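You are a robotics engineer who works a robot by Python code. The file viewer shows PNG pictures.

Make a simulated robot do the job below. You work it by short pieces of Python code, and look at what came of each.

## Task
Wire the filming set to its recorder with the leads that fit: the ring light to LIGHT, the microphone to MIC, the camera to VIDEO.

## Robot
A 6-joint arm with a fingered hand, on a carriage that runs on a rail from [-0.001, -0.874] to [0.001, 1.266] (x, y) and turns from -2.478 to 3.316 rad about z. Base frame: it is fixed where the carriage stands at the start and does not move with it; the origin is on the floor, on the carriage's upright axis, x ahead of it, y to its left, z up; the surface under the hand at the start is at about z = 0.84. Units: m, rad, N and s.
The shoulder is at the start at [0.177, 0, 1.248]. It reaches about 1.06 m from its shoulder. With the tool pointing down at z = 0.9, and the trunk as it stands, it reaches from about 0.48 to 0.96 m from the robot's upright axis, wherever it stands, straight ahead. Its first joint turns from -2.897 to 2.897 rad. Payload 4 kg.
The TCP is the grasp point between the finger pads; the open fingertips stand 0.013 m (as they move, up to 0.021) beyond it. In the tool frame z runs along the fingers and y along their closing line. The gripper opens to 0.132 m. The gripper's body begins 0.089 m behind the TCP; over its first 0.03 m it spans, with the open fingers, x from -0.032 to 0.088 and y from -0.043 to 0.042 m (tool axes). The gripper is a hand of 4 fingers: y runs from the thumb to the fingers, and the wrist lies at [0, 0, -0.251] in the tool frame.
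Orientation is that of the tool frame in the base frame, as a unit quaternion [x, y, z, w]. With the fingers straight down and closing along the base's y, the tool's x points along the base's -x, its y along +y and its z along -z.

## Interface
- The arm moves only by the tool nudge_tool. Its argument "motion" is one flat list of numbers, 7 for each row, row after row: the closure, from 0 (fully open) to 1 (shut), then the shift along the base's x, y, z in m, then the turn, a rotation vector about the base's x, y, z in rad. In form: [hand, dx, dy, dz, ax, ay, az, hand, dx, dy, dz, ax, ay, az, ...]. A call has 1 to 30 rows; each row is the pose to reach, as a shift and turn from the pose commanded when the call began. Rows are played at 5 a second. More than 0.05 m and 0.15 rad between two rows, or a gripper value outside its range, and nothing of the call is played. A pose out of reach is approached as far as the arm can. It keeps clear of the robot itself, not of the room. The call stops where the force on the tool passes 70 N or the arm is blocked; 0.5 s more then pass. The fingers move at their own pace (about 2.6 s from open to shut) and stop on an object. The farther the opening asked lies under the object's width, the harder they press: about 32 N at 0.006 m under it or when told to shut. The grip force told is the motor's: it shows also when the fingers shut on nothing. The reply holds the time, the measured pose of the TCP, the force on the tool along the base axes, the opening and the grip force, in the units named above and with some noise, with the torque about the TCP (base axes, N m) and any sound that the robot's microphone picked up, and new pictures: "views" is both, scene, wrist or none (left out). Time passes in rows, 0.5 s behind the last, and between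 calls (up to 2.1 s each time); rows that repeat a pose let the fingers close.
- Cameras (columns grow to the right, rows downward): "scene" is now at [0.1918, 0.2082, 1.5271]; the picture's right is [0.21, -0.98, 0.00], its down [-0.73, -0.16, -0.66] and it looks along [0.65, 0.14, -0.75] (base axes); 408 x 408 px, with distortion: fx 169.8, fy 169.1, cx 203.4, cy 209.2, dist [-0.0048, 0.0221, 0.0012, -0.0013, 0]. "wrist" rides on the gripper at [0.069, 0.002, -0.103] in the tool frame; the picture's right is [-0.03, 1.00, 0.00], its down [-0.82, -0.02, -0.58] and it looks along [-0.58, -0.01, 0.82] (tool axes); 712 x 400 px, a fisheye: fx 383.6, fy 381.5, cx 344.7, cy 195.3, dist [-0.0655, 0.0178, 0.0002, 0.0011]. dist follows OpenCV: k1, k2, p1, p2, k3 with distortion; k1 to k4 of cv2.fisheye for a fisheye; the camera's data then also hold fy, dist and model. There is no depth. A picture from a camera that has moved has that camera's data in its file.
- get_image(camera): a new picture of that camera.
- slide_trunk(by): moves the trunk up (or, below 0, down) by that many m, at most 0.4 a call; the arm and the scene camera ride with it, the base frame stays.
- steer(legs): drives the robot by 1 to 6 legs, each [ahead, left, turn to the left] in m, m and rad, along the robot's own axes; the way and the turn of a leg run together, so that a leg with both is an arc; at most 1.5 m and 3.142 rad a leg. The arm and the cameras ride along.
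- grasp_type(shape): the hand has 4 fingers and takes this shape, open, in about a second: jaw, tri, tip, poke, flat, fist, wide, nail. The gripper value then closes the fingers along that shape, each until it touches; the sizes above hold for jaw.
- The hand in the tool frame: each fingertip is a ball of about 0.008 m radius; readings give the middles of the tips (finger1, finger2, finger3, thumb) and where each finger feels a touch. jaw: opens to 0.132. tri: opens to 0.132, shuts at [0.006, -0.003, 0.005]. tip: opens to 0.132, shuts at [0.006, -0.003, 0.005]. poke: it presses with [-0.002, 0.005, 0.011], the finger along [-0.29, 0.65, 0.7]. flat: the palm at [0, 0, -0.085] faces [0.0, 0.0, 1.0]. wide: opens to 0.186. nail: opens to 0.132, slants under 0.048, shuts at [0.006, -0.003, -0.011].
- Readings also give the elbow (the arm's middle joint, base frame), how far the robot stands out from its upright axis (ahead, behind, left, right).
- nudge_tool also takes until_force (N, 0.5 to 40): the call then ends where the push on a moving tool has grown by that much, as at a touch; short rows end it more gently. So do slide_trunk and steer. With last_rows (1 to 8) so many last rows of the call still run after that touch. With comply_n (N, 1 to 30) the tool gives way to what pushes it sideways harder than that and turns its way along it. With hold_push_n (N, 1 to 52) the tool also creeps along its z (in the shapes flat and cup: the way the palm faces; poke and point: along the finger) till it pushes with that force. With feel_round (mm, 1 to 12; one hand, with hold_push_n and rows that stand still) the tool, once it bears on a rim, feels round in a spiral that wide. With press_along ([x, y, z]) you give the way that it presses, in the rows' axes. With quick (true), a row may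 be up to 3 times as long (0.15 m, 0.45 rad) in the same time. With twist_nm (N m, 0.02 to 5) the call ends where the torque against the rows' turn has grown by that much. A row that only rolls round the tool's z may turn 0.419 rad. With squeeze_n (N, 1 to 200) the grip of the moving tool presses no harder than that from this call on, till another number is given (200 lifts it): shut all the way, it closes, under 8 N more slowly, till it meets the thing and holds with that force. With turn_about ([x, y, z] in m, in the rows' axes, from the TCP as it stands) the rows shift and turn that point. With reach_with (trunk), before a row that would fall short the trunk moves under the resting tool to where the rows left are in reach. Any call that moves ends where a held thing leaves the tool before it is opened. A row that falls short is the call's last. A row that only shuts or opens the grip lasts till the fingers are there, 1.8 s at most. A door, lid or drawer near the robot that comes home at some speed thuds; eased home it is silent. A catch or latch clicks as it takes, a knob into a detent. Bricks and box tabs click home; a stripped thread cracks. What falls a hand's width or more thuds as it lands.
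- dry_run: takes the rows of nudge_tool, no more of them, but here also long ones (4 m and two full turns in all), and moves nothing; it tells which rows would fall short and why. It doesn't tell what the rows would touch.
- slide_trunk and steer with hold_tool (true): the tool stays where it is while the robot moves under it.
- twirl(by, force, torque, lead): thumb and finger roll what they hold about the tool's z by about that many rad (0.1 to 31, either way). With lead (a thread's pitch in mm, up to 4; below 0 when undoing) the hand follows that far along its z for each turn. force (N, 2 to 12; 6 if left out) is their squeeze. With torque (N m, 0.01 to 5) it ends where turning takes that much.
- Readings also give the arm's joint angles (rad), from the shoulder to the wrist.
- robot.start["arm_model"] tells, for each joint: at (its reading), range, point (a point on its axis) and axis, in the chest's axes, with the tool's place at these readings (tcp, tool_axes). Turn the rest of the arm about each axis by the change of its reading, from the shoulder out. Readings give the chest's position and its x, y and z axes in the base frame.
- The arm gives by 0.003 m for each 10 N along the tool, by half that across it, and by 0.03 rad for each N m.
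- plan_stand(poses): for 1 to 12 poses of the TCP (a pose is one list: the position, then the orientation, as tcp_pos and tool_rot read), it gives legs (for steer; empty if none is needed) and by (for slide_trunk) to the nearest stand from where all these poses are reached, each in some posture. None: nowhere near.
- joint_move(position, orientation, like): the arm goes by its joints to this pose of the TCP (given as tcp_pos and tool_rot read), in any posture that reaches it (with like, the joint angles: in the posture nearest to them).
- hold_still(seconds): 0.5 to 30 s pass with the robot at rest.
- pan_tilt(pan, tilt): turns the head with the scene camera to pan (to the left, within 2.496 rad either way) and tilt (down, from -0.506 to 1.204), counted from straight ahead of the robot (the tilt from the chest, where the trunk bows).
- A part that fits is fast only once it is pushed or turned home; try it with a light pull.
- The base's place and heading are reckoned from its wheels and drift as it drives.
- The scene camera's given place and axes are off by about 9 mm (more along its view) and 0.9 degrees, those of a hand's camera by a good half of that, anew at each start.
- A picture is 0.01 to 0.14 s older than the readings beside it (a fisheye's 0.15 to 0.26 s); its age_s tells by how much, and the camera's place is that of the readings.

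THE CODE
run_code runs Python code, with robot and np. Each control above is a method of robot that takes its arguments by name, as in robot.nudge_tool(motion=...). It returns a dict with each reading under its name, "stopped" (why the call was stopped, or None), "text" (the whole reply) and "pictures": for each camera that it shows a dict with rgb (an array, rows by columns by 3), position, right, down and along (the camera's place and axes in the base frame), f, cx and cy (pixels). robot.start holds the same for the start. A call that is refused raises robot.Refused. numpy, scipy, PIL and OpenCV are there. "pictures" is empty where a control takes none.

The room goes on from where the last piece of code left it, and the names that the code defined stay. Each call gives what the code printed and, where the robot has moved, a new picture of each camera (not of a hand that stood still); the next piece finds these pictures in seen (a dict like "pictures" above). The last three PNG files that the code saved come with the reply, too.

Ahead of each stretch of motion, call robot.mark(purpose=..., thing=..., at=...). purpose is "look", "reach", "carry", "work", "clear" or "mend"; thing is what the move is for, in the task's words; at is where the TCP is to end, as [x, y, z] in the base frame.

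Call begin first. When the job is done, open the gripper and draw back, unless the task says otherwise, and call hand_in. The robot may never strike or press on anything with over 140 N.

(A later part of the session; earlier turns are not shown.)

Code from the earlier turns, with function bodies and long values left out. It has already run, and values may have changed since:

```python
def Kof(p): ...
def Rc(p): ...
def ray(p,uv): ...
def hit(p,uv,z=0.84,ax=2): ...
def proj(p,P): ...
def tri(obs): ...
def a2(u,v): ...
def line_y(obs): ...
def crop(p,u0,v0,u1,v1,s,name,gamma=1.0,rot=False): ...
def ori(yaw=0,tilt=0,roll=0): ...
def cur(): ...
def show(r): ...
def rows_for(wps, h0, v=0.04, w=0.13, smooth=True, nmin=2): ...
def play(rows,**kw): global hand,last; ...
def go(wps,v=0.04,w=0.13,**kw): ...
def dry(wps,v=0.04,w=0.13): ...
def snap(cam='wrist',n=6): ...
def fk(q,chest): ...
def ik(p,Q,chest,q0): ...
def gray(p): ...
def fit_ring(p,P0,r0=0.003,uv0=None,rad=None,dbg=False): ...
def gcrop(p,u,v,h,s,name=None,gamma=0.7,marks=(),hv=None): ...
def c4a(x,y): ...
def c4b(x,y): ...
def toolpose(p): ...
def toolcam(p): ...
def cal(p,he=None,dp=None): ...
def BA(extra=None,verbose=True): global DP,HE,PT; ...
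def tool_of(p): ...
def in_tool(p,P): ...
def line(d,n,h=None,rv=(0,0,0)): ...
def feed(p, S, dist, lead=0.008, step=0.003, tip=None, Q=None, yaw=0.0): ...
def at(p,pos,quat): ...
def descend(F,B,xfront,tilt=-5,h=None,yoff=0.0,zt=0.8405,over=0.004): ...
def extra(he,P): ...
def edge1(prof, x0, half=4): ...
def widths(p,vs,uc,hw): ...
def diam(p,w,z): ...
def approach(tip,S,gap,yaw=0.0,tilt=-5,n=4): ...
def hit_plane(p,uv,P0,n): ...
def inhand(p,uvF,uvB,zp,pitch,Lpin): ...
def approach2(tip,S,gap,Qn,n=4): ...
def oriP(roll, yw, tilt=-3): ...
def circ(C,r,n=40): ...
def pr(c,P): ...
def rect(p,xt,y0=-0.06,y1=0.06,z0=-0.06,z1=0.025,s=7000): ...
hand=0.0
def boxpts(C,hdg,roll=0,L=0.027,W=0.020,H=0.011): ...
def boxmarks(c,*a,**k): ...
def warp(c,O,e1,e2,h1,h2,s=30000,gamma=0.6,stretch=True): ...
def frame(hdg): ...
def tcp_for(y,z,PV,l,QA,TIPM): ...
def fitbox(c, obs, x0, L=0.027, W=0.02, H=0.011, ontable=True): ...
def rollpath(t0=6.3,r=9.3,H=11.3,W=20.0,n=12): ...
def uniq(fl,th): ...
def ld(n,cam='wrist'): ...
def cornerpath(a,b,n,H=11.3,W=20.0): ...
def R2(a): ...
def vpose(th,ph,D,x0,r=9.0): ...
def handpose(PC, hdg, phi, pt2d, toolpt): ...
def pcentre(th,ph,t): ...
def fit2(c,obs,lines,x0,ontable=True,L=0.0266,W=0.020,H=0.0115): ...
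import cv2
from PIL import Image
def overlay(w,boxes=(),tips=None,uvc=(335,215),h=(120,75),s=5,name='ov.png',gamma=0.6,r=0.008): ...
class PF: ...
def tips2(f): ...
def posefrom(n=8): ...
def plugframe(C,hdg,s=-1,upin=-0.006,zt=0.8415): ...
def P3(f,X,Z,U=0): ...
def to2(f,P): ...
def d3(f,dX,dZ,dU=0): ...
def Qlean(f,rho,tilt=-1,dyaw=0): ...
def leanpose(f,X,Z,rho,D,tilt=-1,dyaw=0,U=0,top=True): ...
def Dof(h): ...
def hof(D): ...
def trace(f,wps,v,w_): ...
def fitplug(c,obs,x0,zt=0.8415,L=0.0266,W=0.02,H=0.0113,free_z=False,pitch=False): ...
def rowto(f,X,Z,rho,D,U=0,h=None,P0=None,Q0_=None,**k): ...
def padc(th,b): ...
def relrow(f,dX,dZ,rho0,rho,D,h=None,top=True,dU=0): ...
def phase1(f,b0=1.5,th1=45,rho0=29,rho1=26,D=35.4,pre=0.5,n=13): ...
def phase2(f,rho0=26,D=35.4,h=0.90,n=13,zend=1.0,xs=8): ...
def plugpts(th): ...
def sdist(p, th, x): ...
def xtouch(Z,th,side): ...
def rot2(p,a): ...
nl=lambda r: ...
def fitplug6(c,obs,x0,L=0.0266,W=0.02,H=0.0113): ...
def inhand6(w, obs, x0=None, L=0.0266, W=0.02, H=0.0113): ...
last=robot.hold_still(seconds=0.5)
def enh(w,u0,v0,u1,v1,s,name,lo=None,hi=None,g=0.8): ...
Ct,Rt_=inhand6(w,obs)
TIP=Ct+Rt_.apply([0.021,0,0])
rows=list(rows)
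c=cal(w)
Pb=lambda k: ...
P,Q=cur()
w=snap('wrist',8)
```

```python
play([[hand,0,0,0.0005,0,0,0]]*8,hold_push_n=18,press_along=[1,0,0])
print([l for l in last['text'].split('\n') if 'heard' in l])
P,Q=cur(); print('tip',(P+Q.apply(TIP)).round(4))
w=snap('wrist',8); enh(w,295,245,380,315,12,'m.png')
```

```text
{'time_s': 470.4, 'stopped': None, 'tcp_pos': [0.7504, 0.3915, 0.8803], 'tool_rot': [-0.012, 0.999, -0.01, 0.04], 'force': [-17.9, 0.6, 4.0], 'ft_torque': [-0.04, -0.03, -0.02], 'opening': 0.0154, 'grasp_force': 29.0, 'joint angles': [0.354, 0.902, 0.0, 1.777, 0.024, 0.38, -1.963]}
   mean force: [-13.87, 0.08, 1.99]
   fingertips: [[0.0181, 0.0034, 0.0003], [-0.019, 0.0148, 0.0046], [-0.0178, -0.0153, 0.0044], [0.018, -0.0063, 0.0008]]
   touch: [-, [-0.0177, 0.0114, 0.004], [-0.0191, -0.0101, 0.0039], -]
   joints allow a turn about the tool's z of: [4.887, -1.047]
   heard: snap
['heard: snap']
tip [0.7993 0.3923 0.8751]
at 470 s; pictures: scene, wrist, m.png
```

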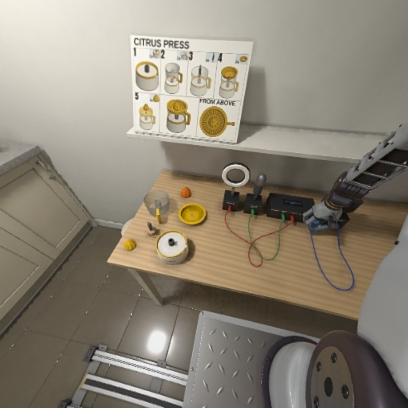

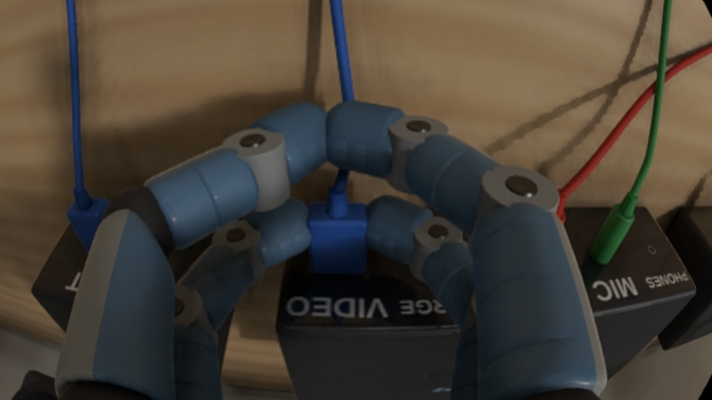

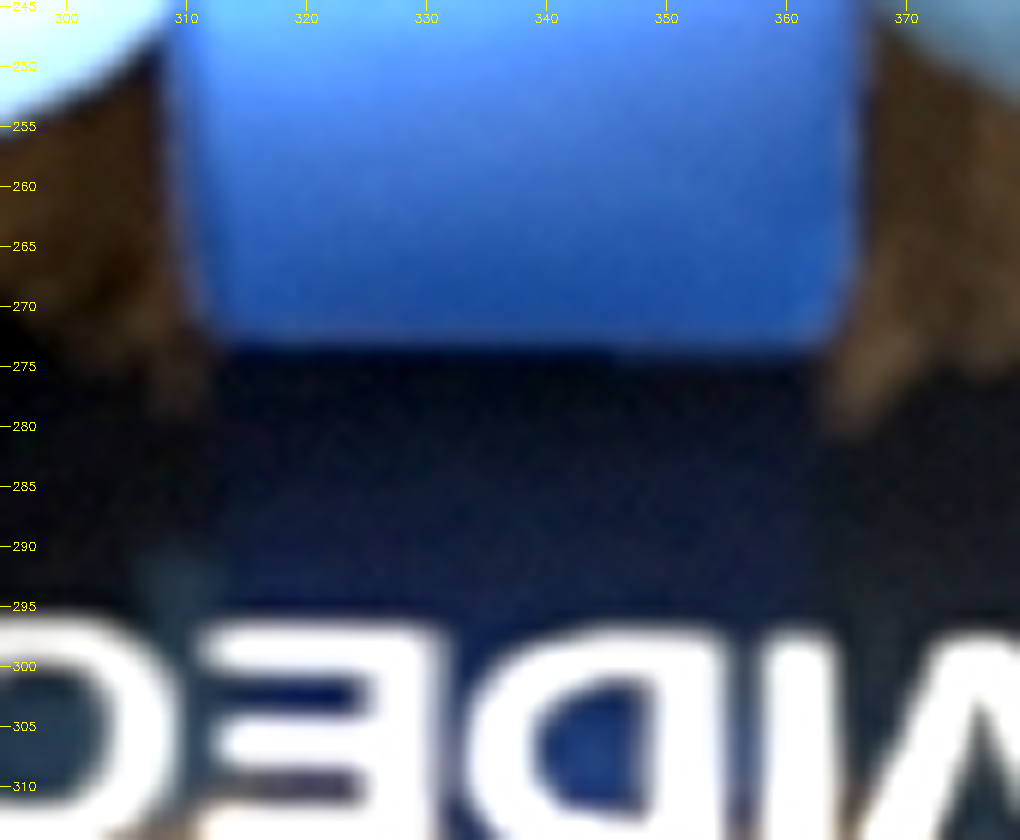

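```python
robot.mark(purpose='work',thing='blue plug in VIDEO: light pull',at=[0.748,0.3915,0.8805])
play([[hand,-x,0,0.0003,0,0,0] for x in (0.003,0.006,0.0083,0.0097,0.0097,0.0097)])
P,Q=cur(); print('tip',(P+Q.apply(TIP)).round(4))
w=snap('wrist',8); enh(w,295,245,380,315,12,'m.png')
```

```text
{'time_s': 471.7, 'stopped': None, 'tcp_pos': [0.7498, 0.3922, 0.8811], 'tool_rot': [-0.012, 0.999, -0.011, 0.044], 'force': [2.8, 1.6, -0.4], 'ft_torque': [0.01, -0.01, 0.01], 'opening': 0.0154, 'grasp_force': 29.6, 'joint angles': [0.356, 0.895, 0.0, 1.792, 0.026, 0.361, -1.969]}
   mean force: [2.24, 1.35, -0.65]
   fingertips: [[0.0181, 0.0034, 0.0003], [-0.019, 0.0148, 0.0046], [-0.0178, -0.0153, 0.0044], [0.018, -0.0063, 0.0008]]
   touch: [-, [-0.018, 0.0115, 0.0039], [-0.0191, -0.0111, 0.0038], -]
   joints allow a turn about the tool's z of: [4.887, -1.047]
tip [0.7988 0.393  0.8763]
at 472 s; pictures: scene, wrist, m.png
```

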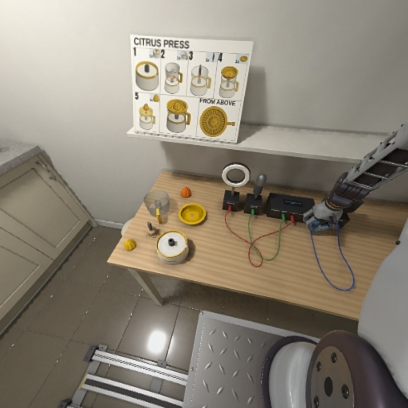

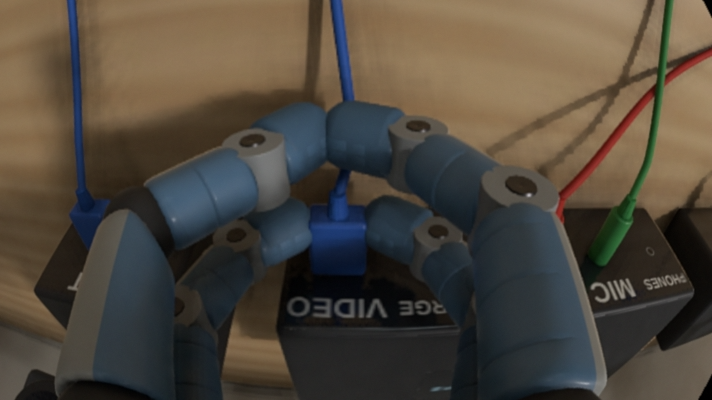

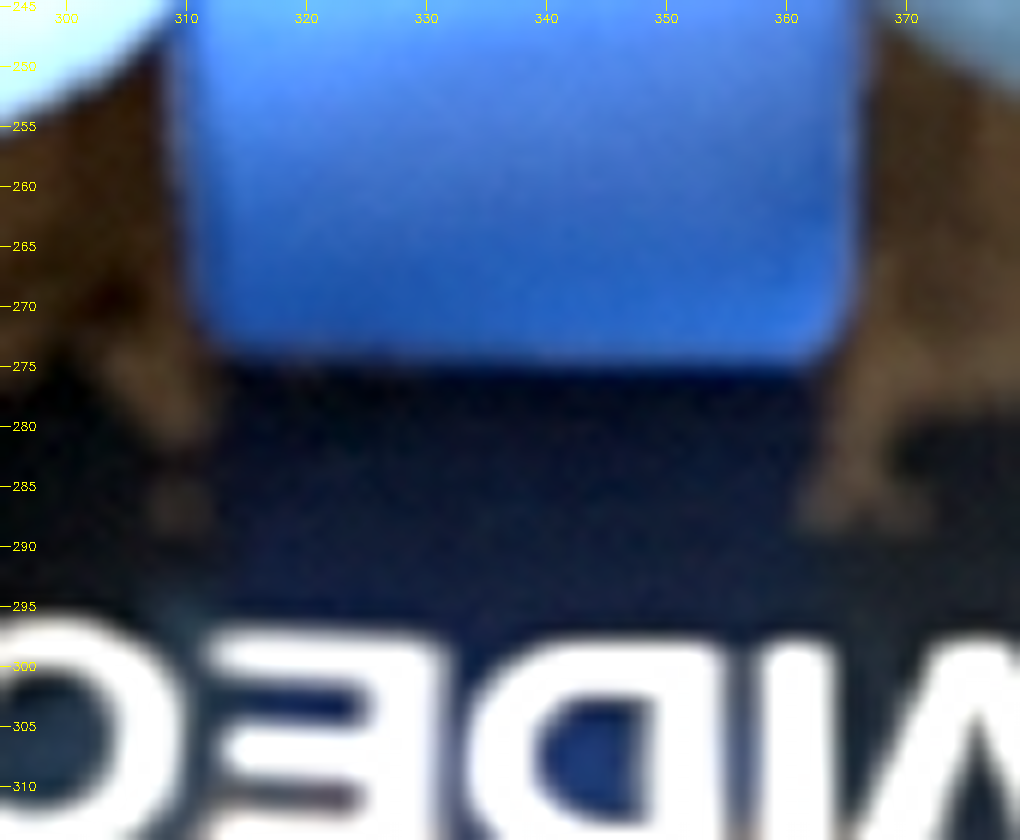

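```python
play([[hand,-0.001,0,0,0,0,0]]*3)
P,Q=cur(); print('tip',(P+Q.apply(TIP)).round(4))
w=snap('wrist',8); enh(w,295,245,380,315,12,'m.png')
P0,Q0_=cur()
Qe=ori(0,-5,0)
wps=[(P0+[-0.003,0,0.022],Q0_,0.80),(P0+[-0.03,0.005,0.07],Q0_,0.6),(np.array([0.66,0.40,1.03]),Qe,0.0)]
dry(wps,v=0.025,w=0.07)
```

```text
{'time_s': 472.4, 'stopped': None, 'tcp_pos': [0.7495, 0.392, 0.8814], 'tool_rot': [-0.012, 0.999, -0.012, 0.046], 'force': [6.0, 0.6, -1.6], 'ft_torque': [0.01, -0.01, 0.0], 'opening': 0.0154, 'grasp_force': 29.0, 'joint angles': [0.356, 0.894, 0.0, 1.796, 0.026, 0.36, -1.969]}
   mean force: [5.31, 0.76, -0.84]
   fingertips: [[0.0181, 0.0034, 0.0003], [-0.019, 0.0148, 0.0046], [-0.0178, -0.0153, 0.0044], [0.018, -0.0063, 0.0008]]
   touch: [-, [-0.0178, 0.011, 0.004], [-0.0188, -0.0102, 0.0038], -]
   joints allow a turn about the tool's z of: [4.887, -1.047]
tip [0.7985 0.3928 0.8768]
10 every row is in reach
fingertips at the last pose, as now bent (base frame): [[0.639, 0.402, 1.032], [0.675, 0.414, 1.025], [0.675, 0.384, 1.025], [0.639, 0.393, 1.031]]
at 472 s; pictures: scene, wrist, m.png
```

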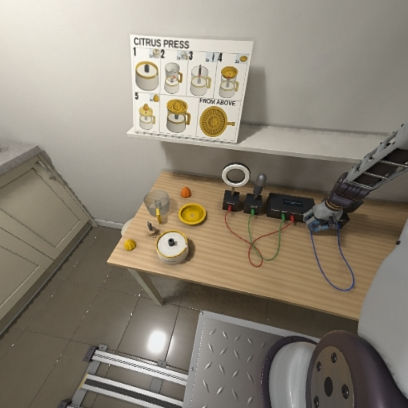

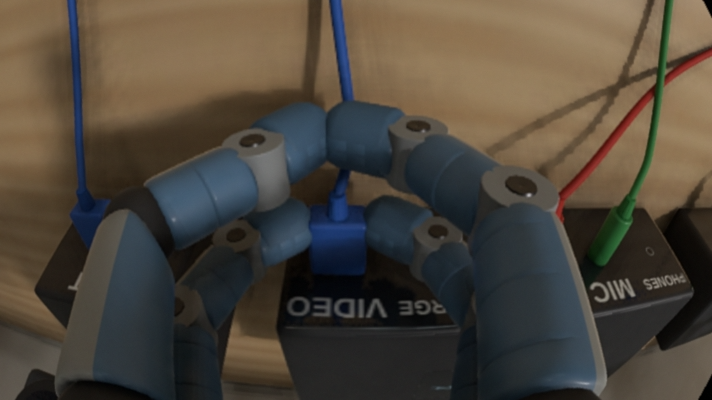

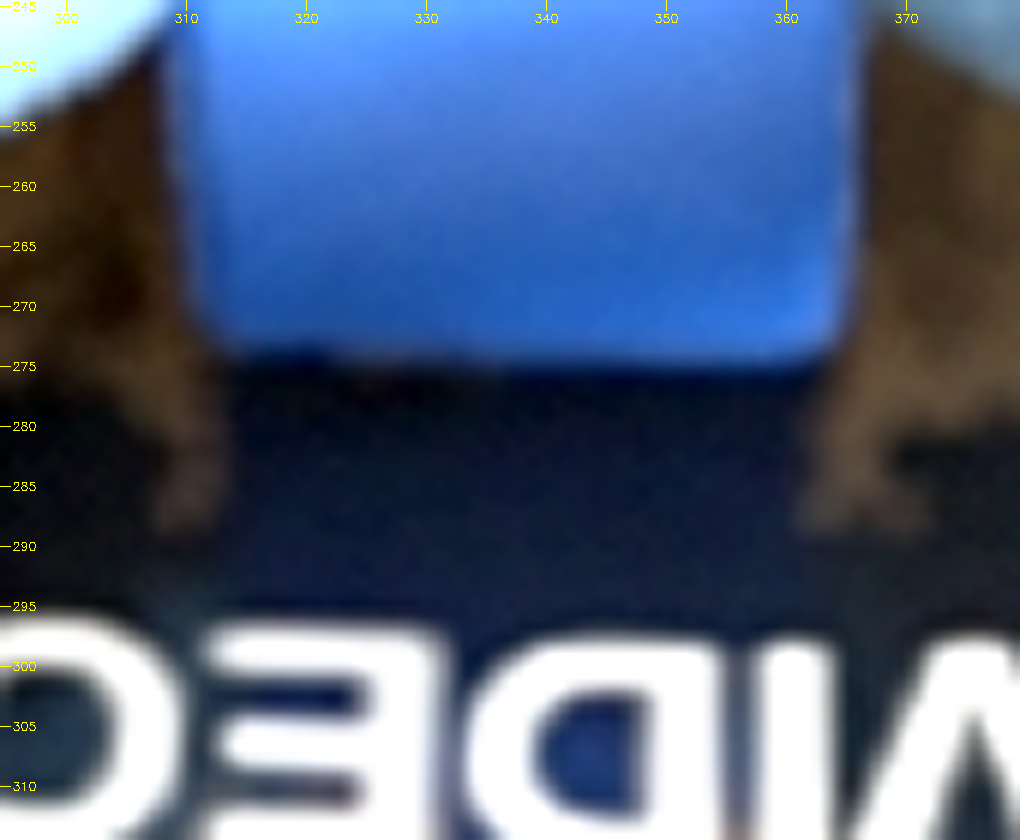

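```python
robot.mark(purpose='clear',thing='blue plug in VIDEO',at=[0.66,0.40,1.03])
P0,Q0_=cur()
rows=[[0.80,0.002,0,0,0,0,0],[0.80,0.002,0,0,0,0,0],[0.80,0.0015,0,0.004,0,0,0],[0.80,0.0,0,0.014,0,0,0],[0.79,-0.004,0,0.028,0,0,0]]
A_=np.array([-0.004,0,0.028]); E_=np.array([0.66,0.40,1.03])-P0; M_=np.array([-0.018,0.001,0.08]); rv=(Qe*Q0_.inv()).as_rotvec()
for s_ in [0.16,0.33,0.5,0.65,0.78,0.89,0.96,1.0]:
    p=(1-s_)**2*A_+2*s_*(1-s_)*M_+s_**2*E_
    rows.append([0.79*(1-s_**1.4),*p,*(rv*s_)])
rows+= [rows[-1]]*2
play(rows)
w=snap('wrist',8); s=snap('scene',10)
crop(w,0,0,712,400,2,'w_full.png',0.65)
crop(s,200,150,380,310,6,'s_zoom.png',0.7)
```

```text
{'time_s': 475.9, 'stopped': None, 'tcp_pos': [0.6561, 0.3983, 1.0312], 'tool_rot': [0.001, 0.999, 0.0, -0.042], 'force': [0.2, 0.3, 0.1], 'ft_torque': [-0.04, 0.01, 0.01], 'opening': 0.0956, 'grasp_force': 0.1, 'joint angles': [0.386, 0.546, 0.0, 1.96, -0.047, 0.716, -1.909]}
   mean force: [-0.07, 0.17, -0.01]
   fingertips: [[0.0182, 0.0583, 0.0063], [-0.0178, 0.0593, 0.0055], [-0.0176, -0.058, 0.0057], [0.0172, -0.0589, 0.006]]
   joints allow a turn about the tool's z of: [4.887, -1.047]
at 476 s; pictures: scene, wrist, w_full.png, s_zoom.png
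```

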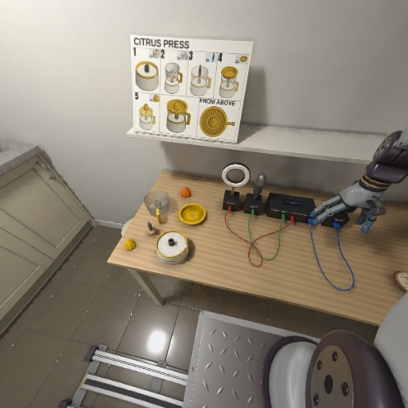

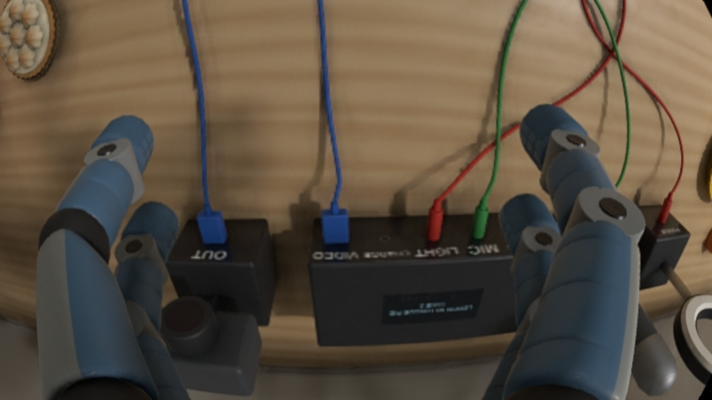

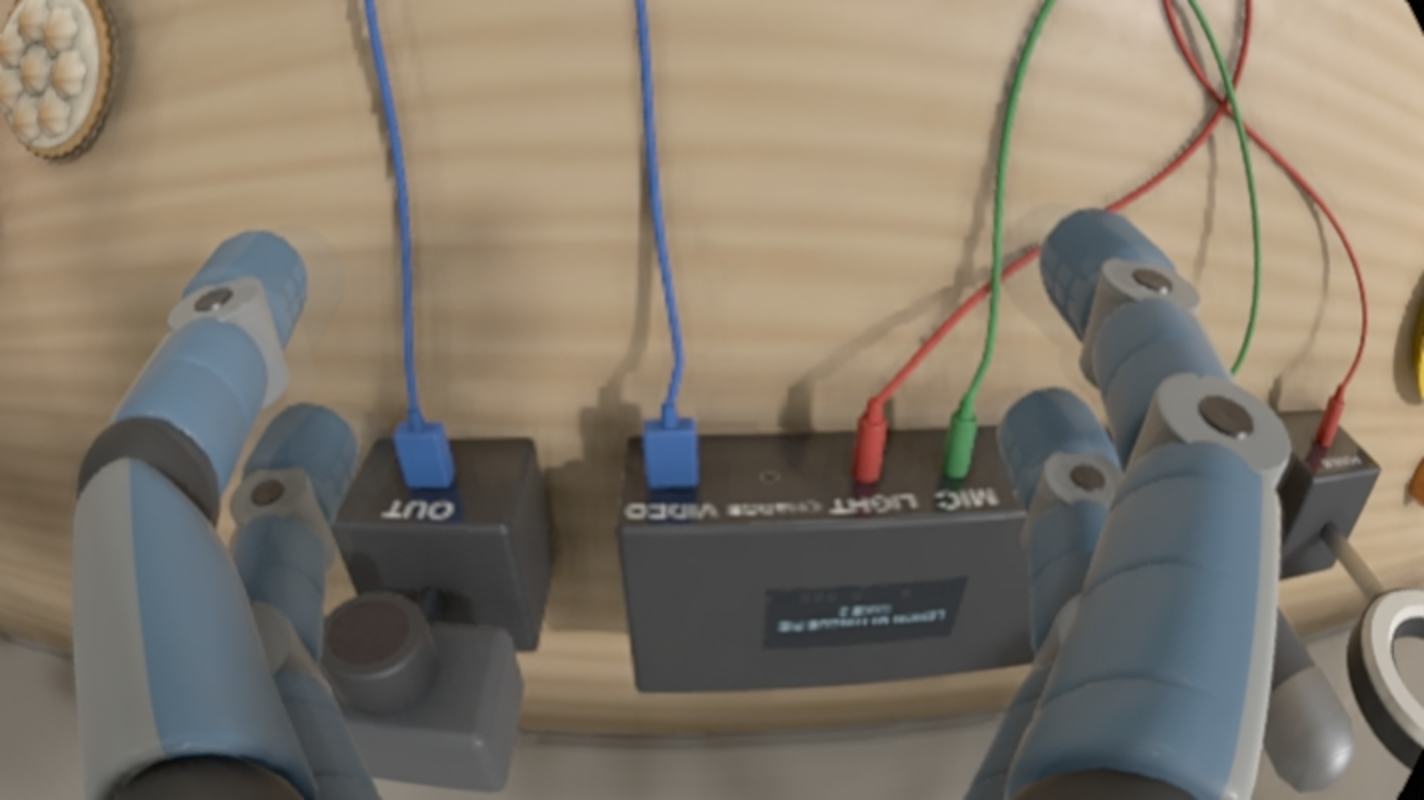

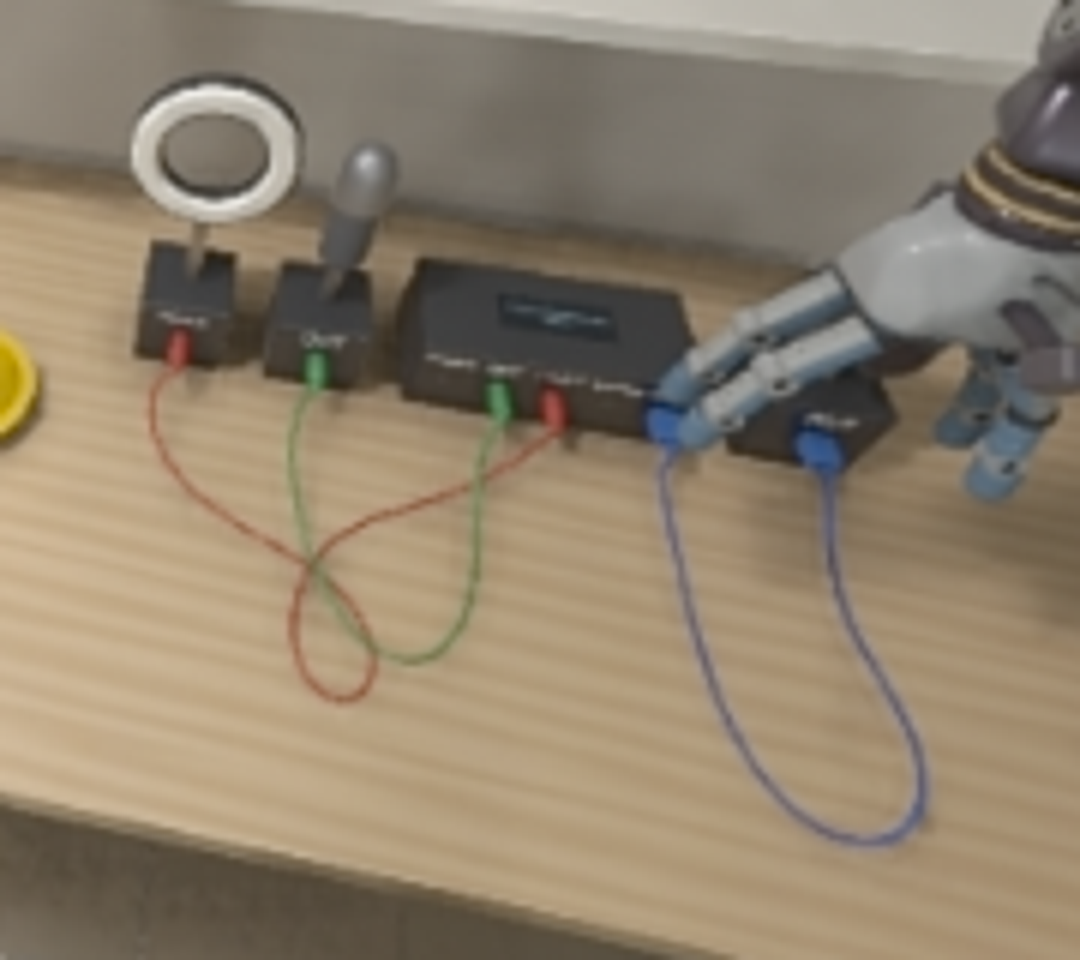

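```python
last=robot.hold_still(seconds=2); show(last)
w=snap('wrist',10); s=snap('scene',10)
crop(w,170,170,712,290,3,'plugs.png',0.55,True) if False else None
im=(255*(np.asarray(w['rgb'],np.float32)[170:290,170:712]/255)**0.55).clip(0,255).astype(np.uint8)
Image.fromarray(im).resize((542*3,360),Image.BICUBIC).rotate(180).save('plugs.png')
def topview(p,z=0.86):
    xs=np.arange(1.02,0.36,-0.001); ys=np.arange(1.25,-0.2,-0.001)
    X,Y=np.meshgrid(xs,ys,indexing='ij'); Pw=np.stack([X,Y,np.full_like(X,z)],-1).reshape(-1,3)
    M=np.array([p['right'],p['down'],p['along']]); q=(Pw-np.array(p['position']))@M.T
    K=np.array([[p['f'],0,p['cx']],[0,p['fy'],p['cy']],[0,0,1.]])
    uv=cv2.projectPoints(q.reshape(-1,1,3),np.zeros(3),np.zeros(3),K,np.array(p['dist'],float))[0].reshape(X.shape+(2,)).astype(np.float32)
    return cv2.remap(np.asarray(p['rgb'],np.float32),uv[...,0],uv[...,1],cv2.INTER_CUBIC).clip(0,255).astype(np.uint8)
Image.fromarray(np.vstack([topview(robot.start['pictures']['scene']),topview(s)])).save('cmp.png')
```

```text
{'time_s': 478.3, 'stopped': None, 'tcp_pos': [0.6562, 0.3984, 1.0311], 'tool_rot': [0.001, 0.999, 0.0, -0.042], 'force': [-0.3, -0.5, -0.1], 'ft_torque': [-0.02, 0.0, 0.02], 'opening': 0.1319, 'grasp_force': 0.0, 'joint angles': [0.386, 0.546, 0.0, 1.958, -0.047, 0.716, -1.909]}
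   mean force: [-0.01, -0.04, -0.16]
   fingertips: [[0.0178, 0.0741, 0.0064], [-0.0176, 0.0735, 0.0053], [-0.018, -0.0738, 0.0053], [0.0185, -0.0749, 0.0056]]
at 478 s; pictures: scene, wrist, plugs.png, cmp.png
```

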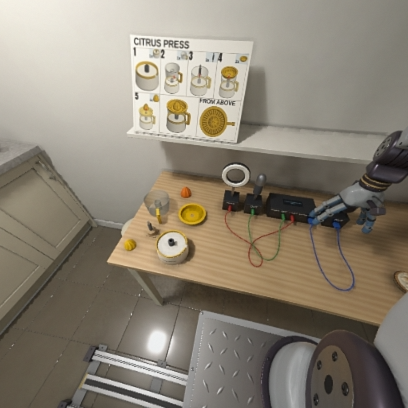

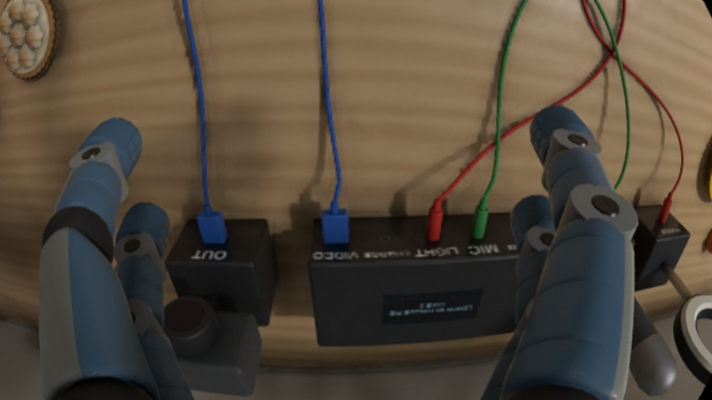

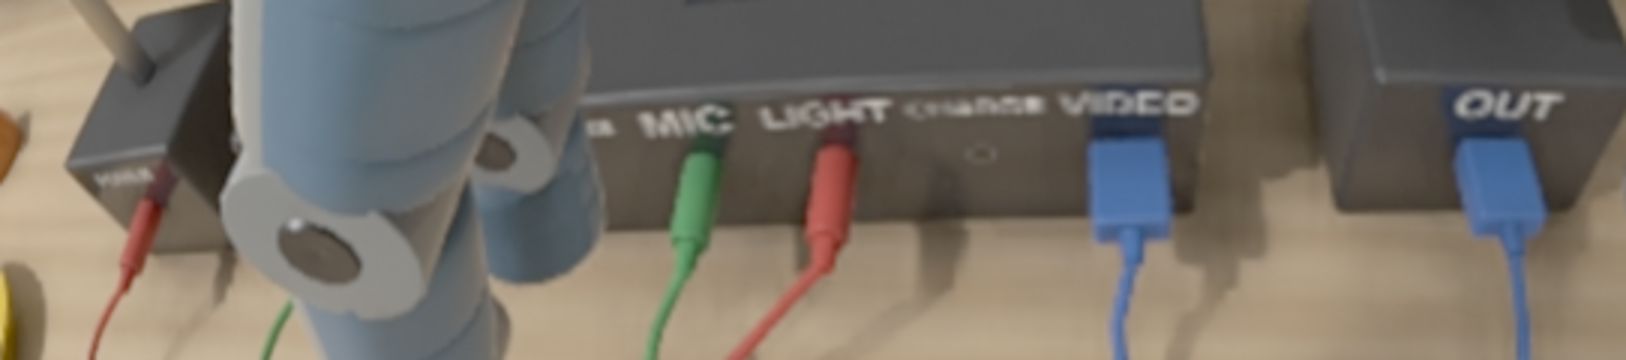

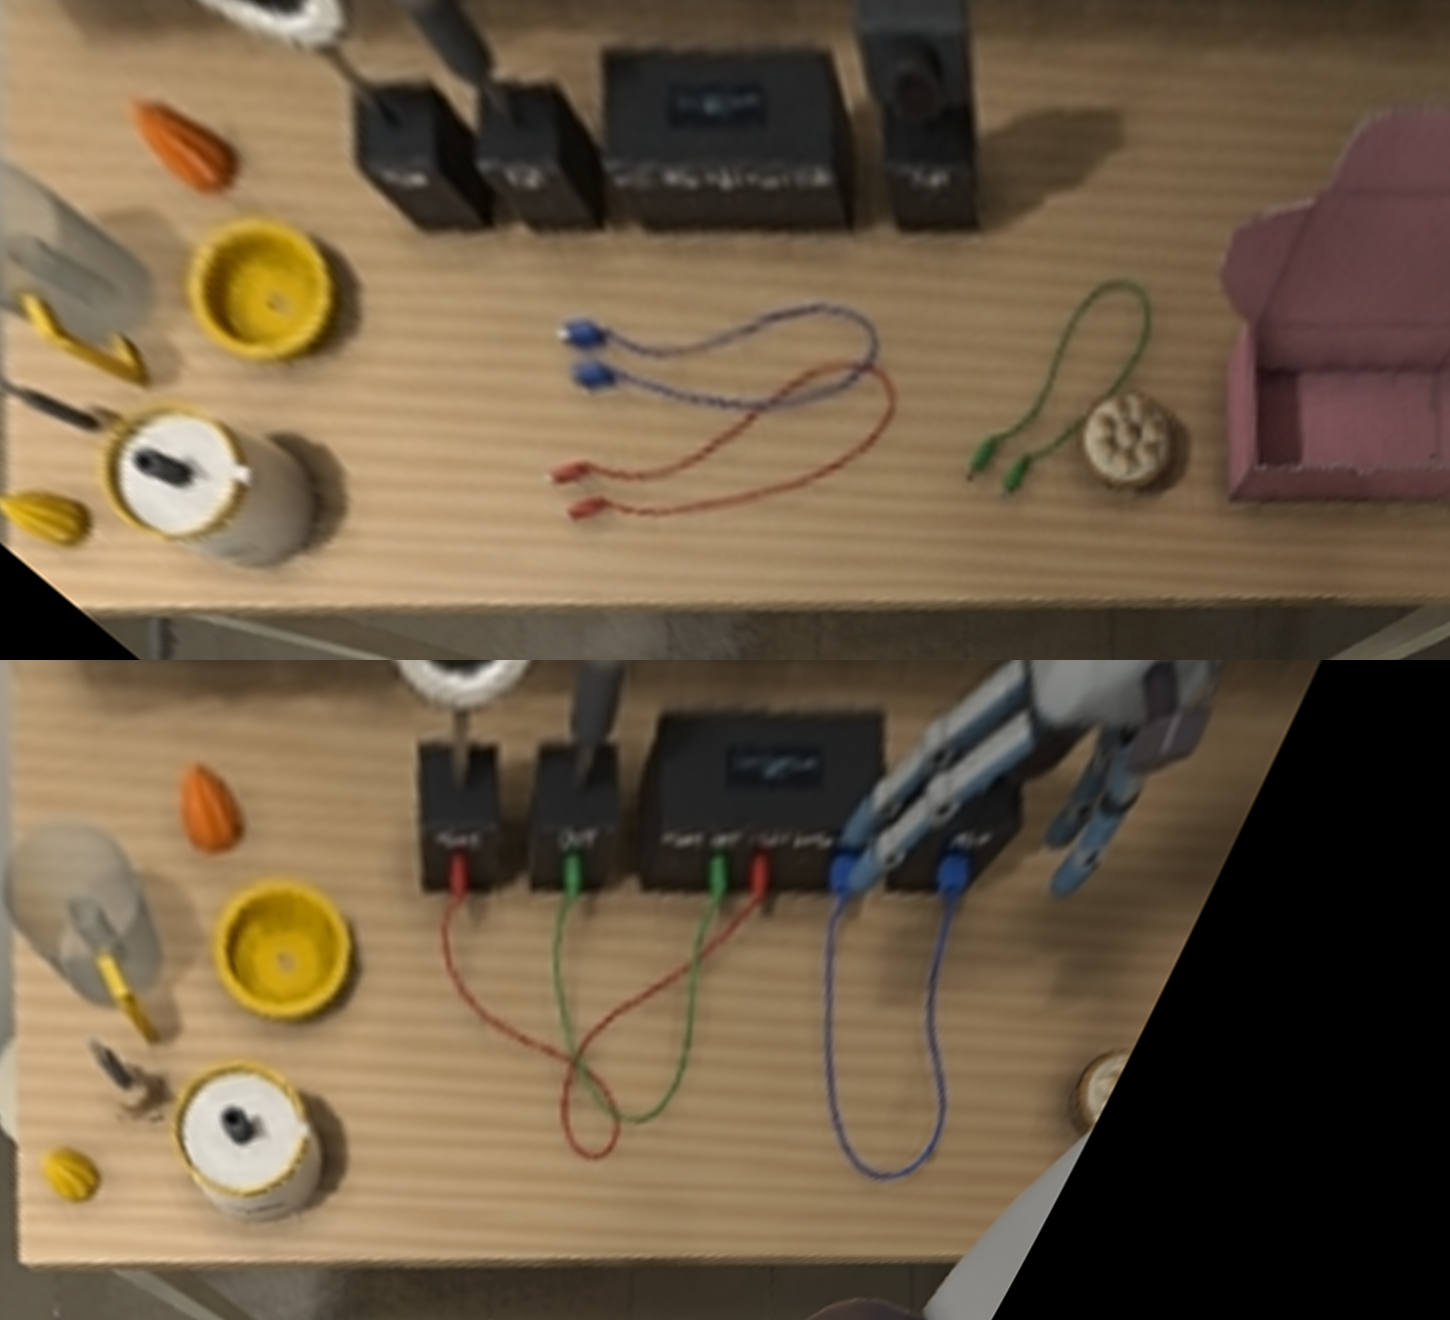

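Request:
hand_in()

```text
Handed in.
```

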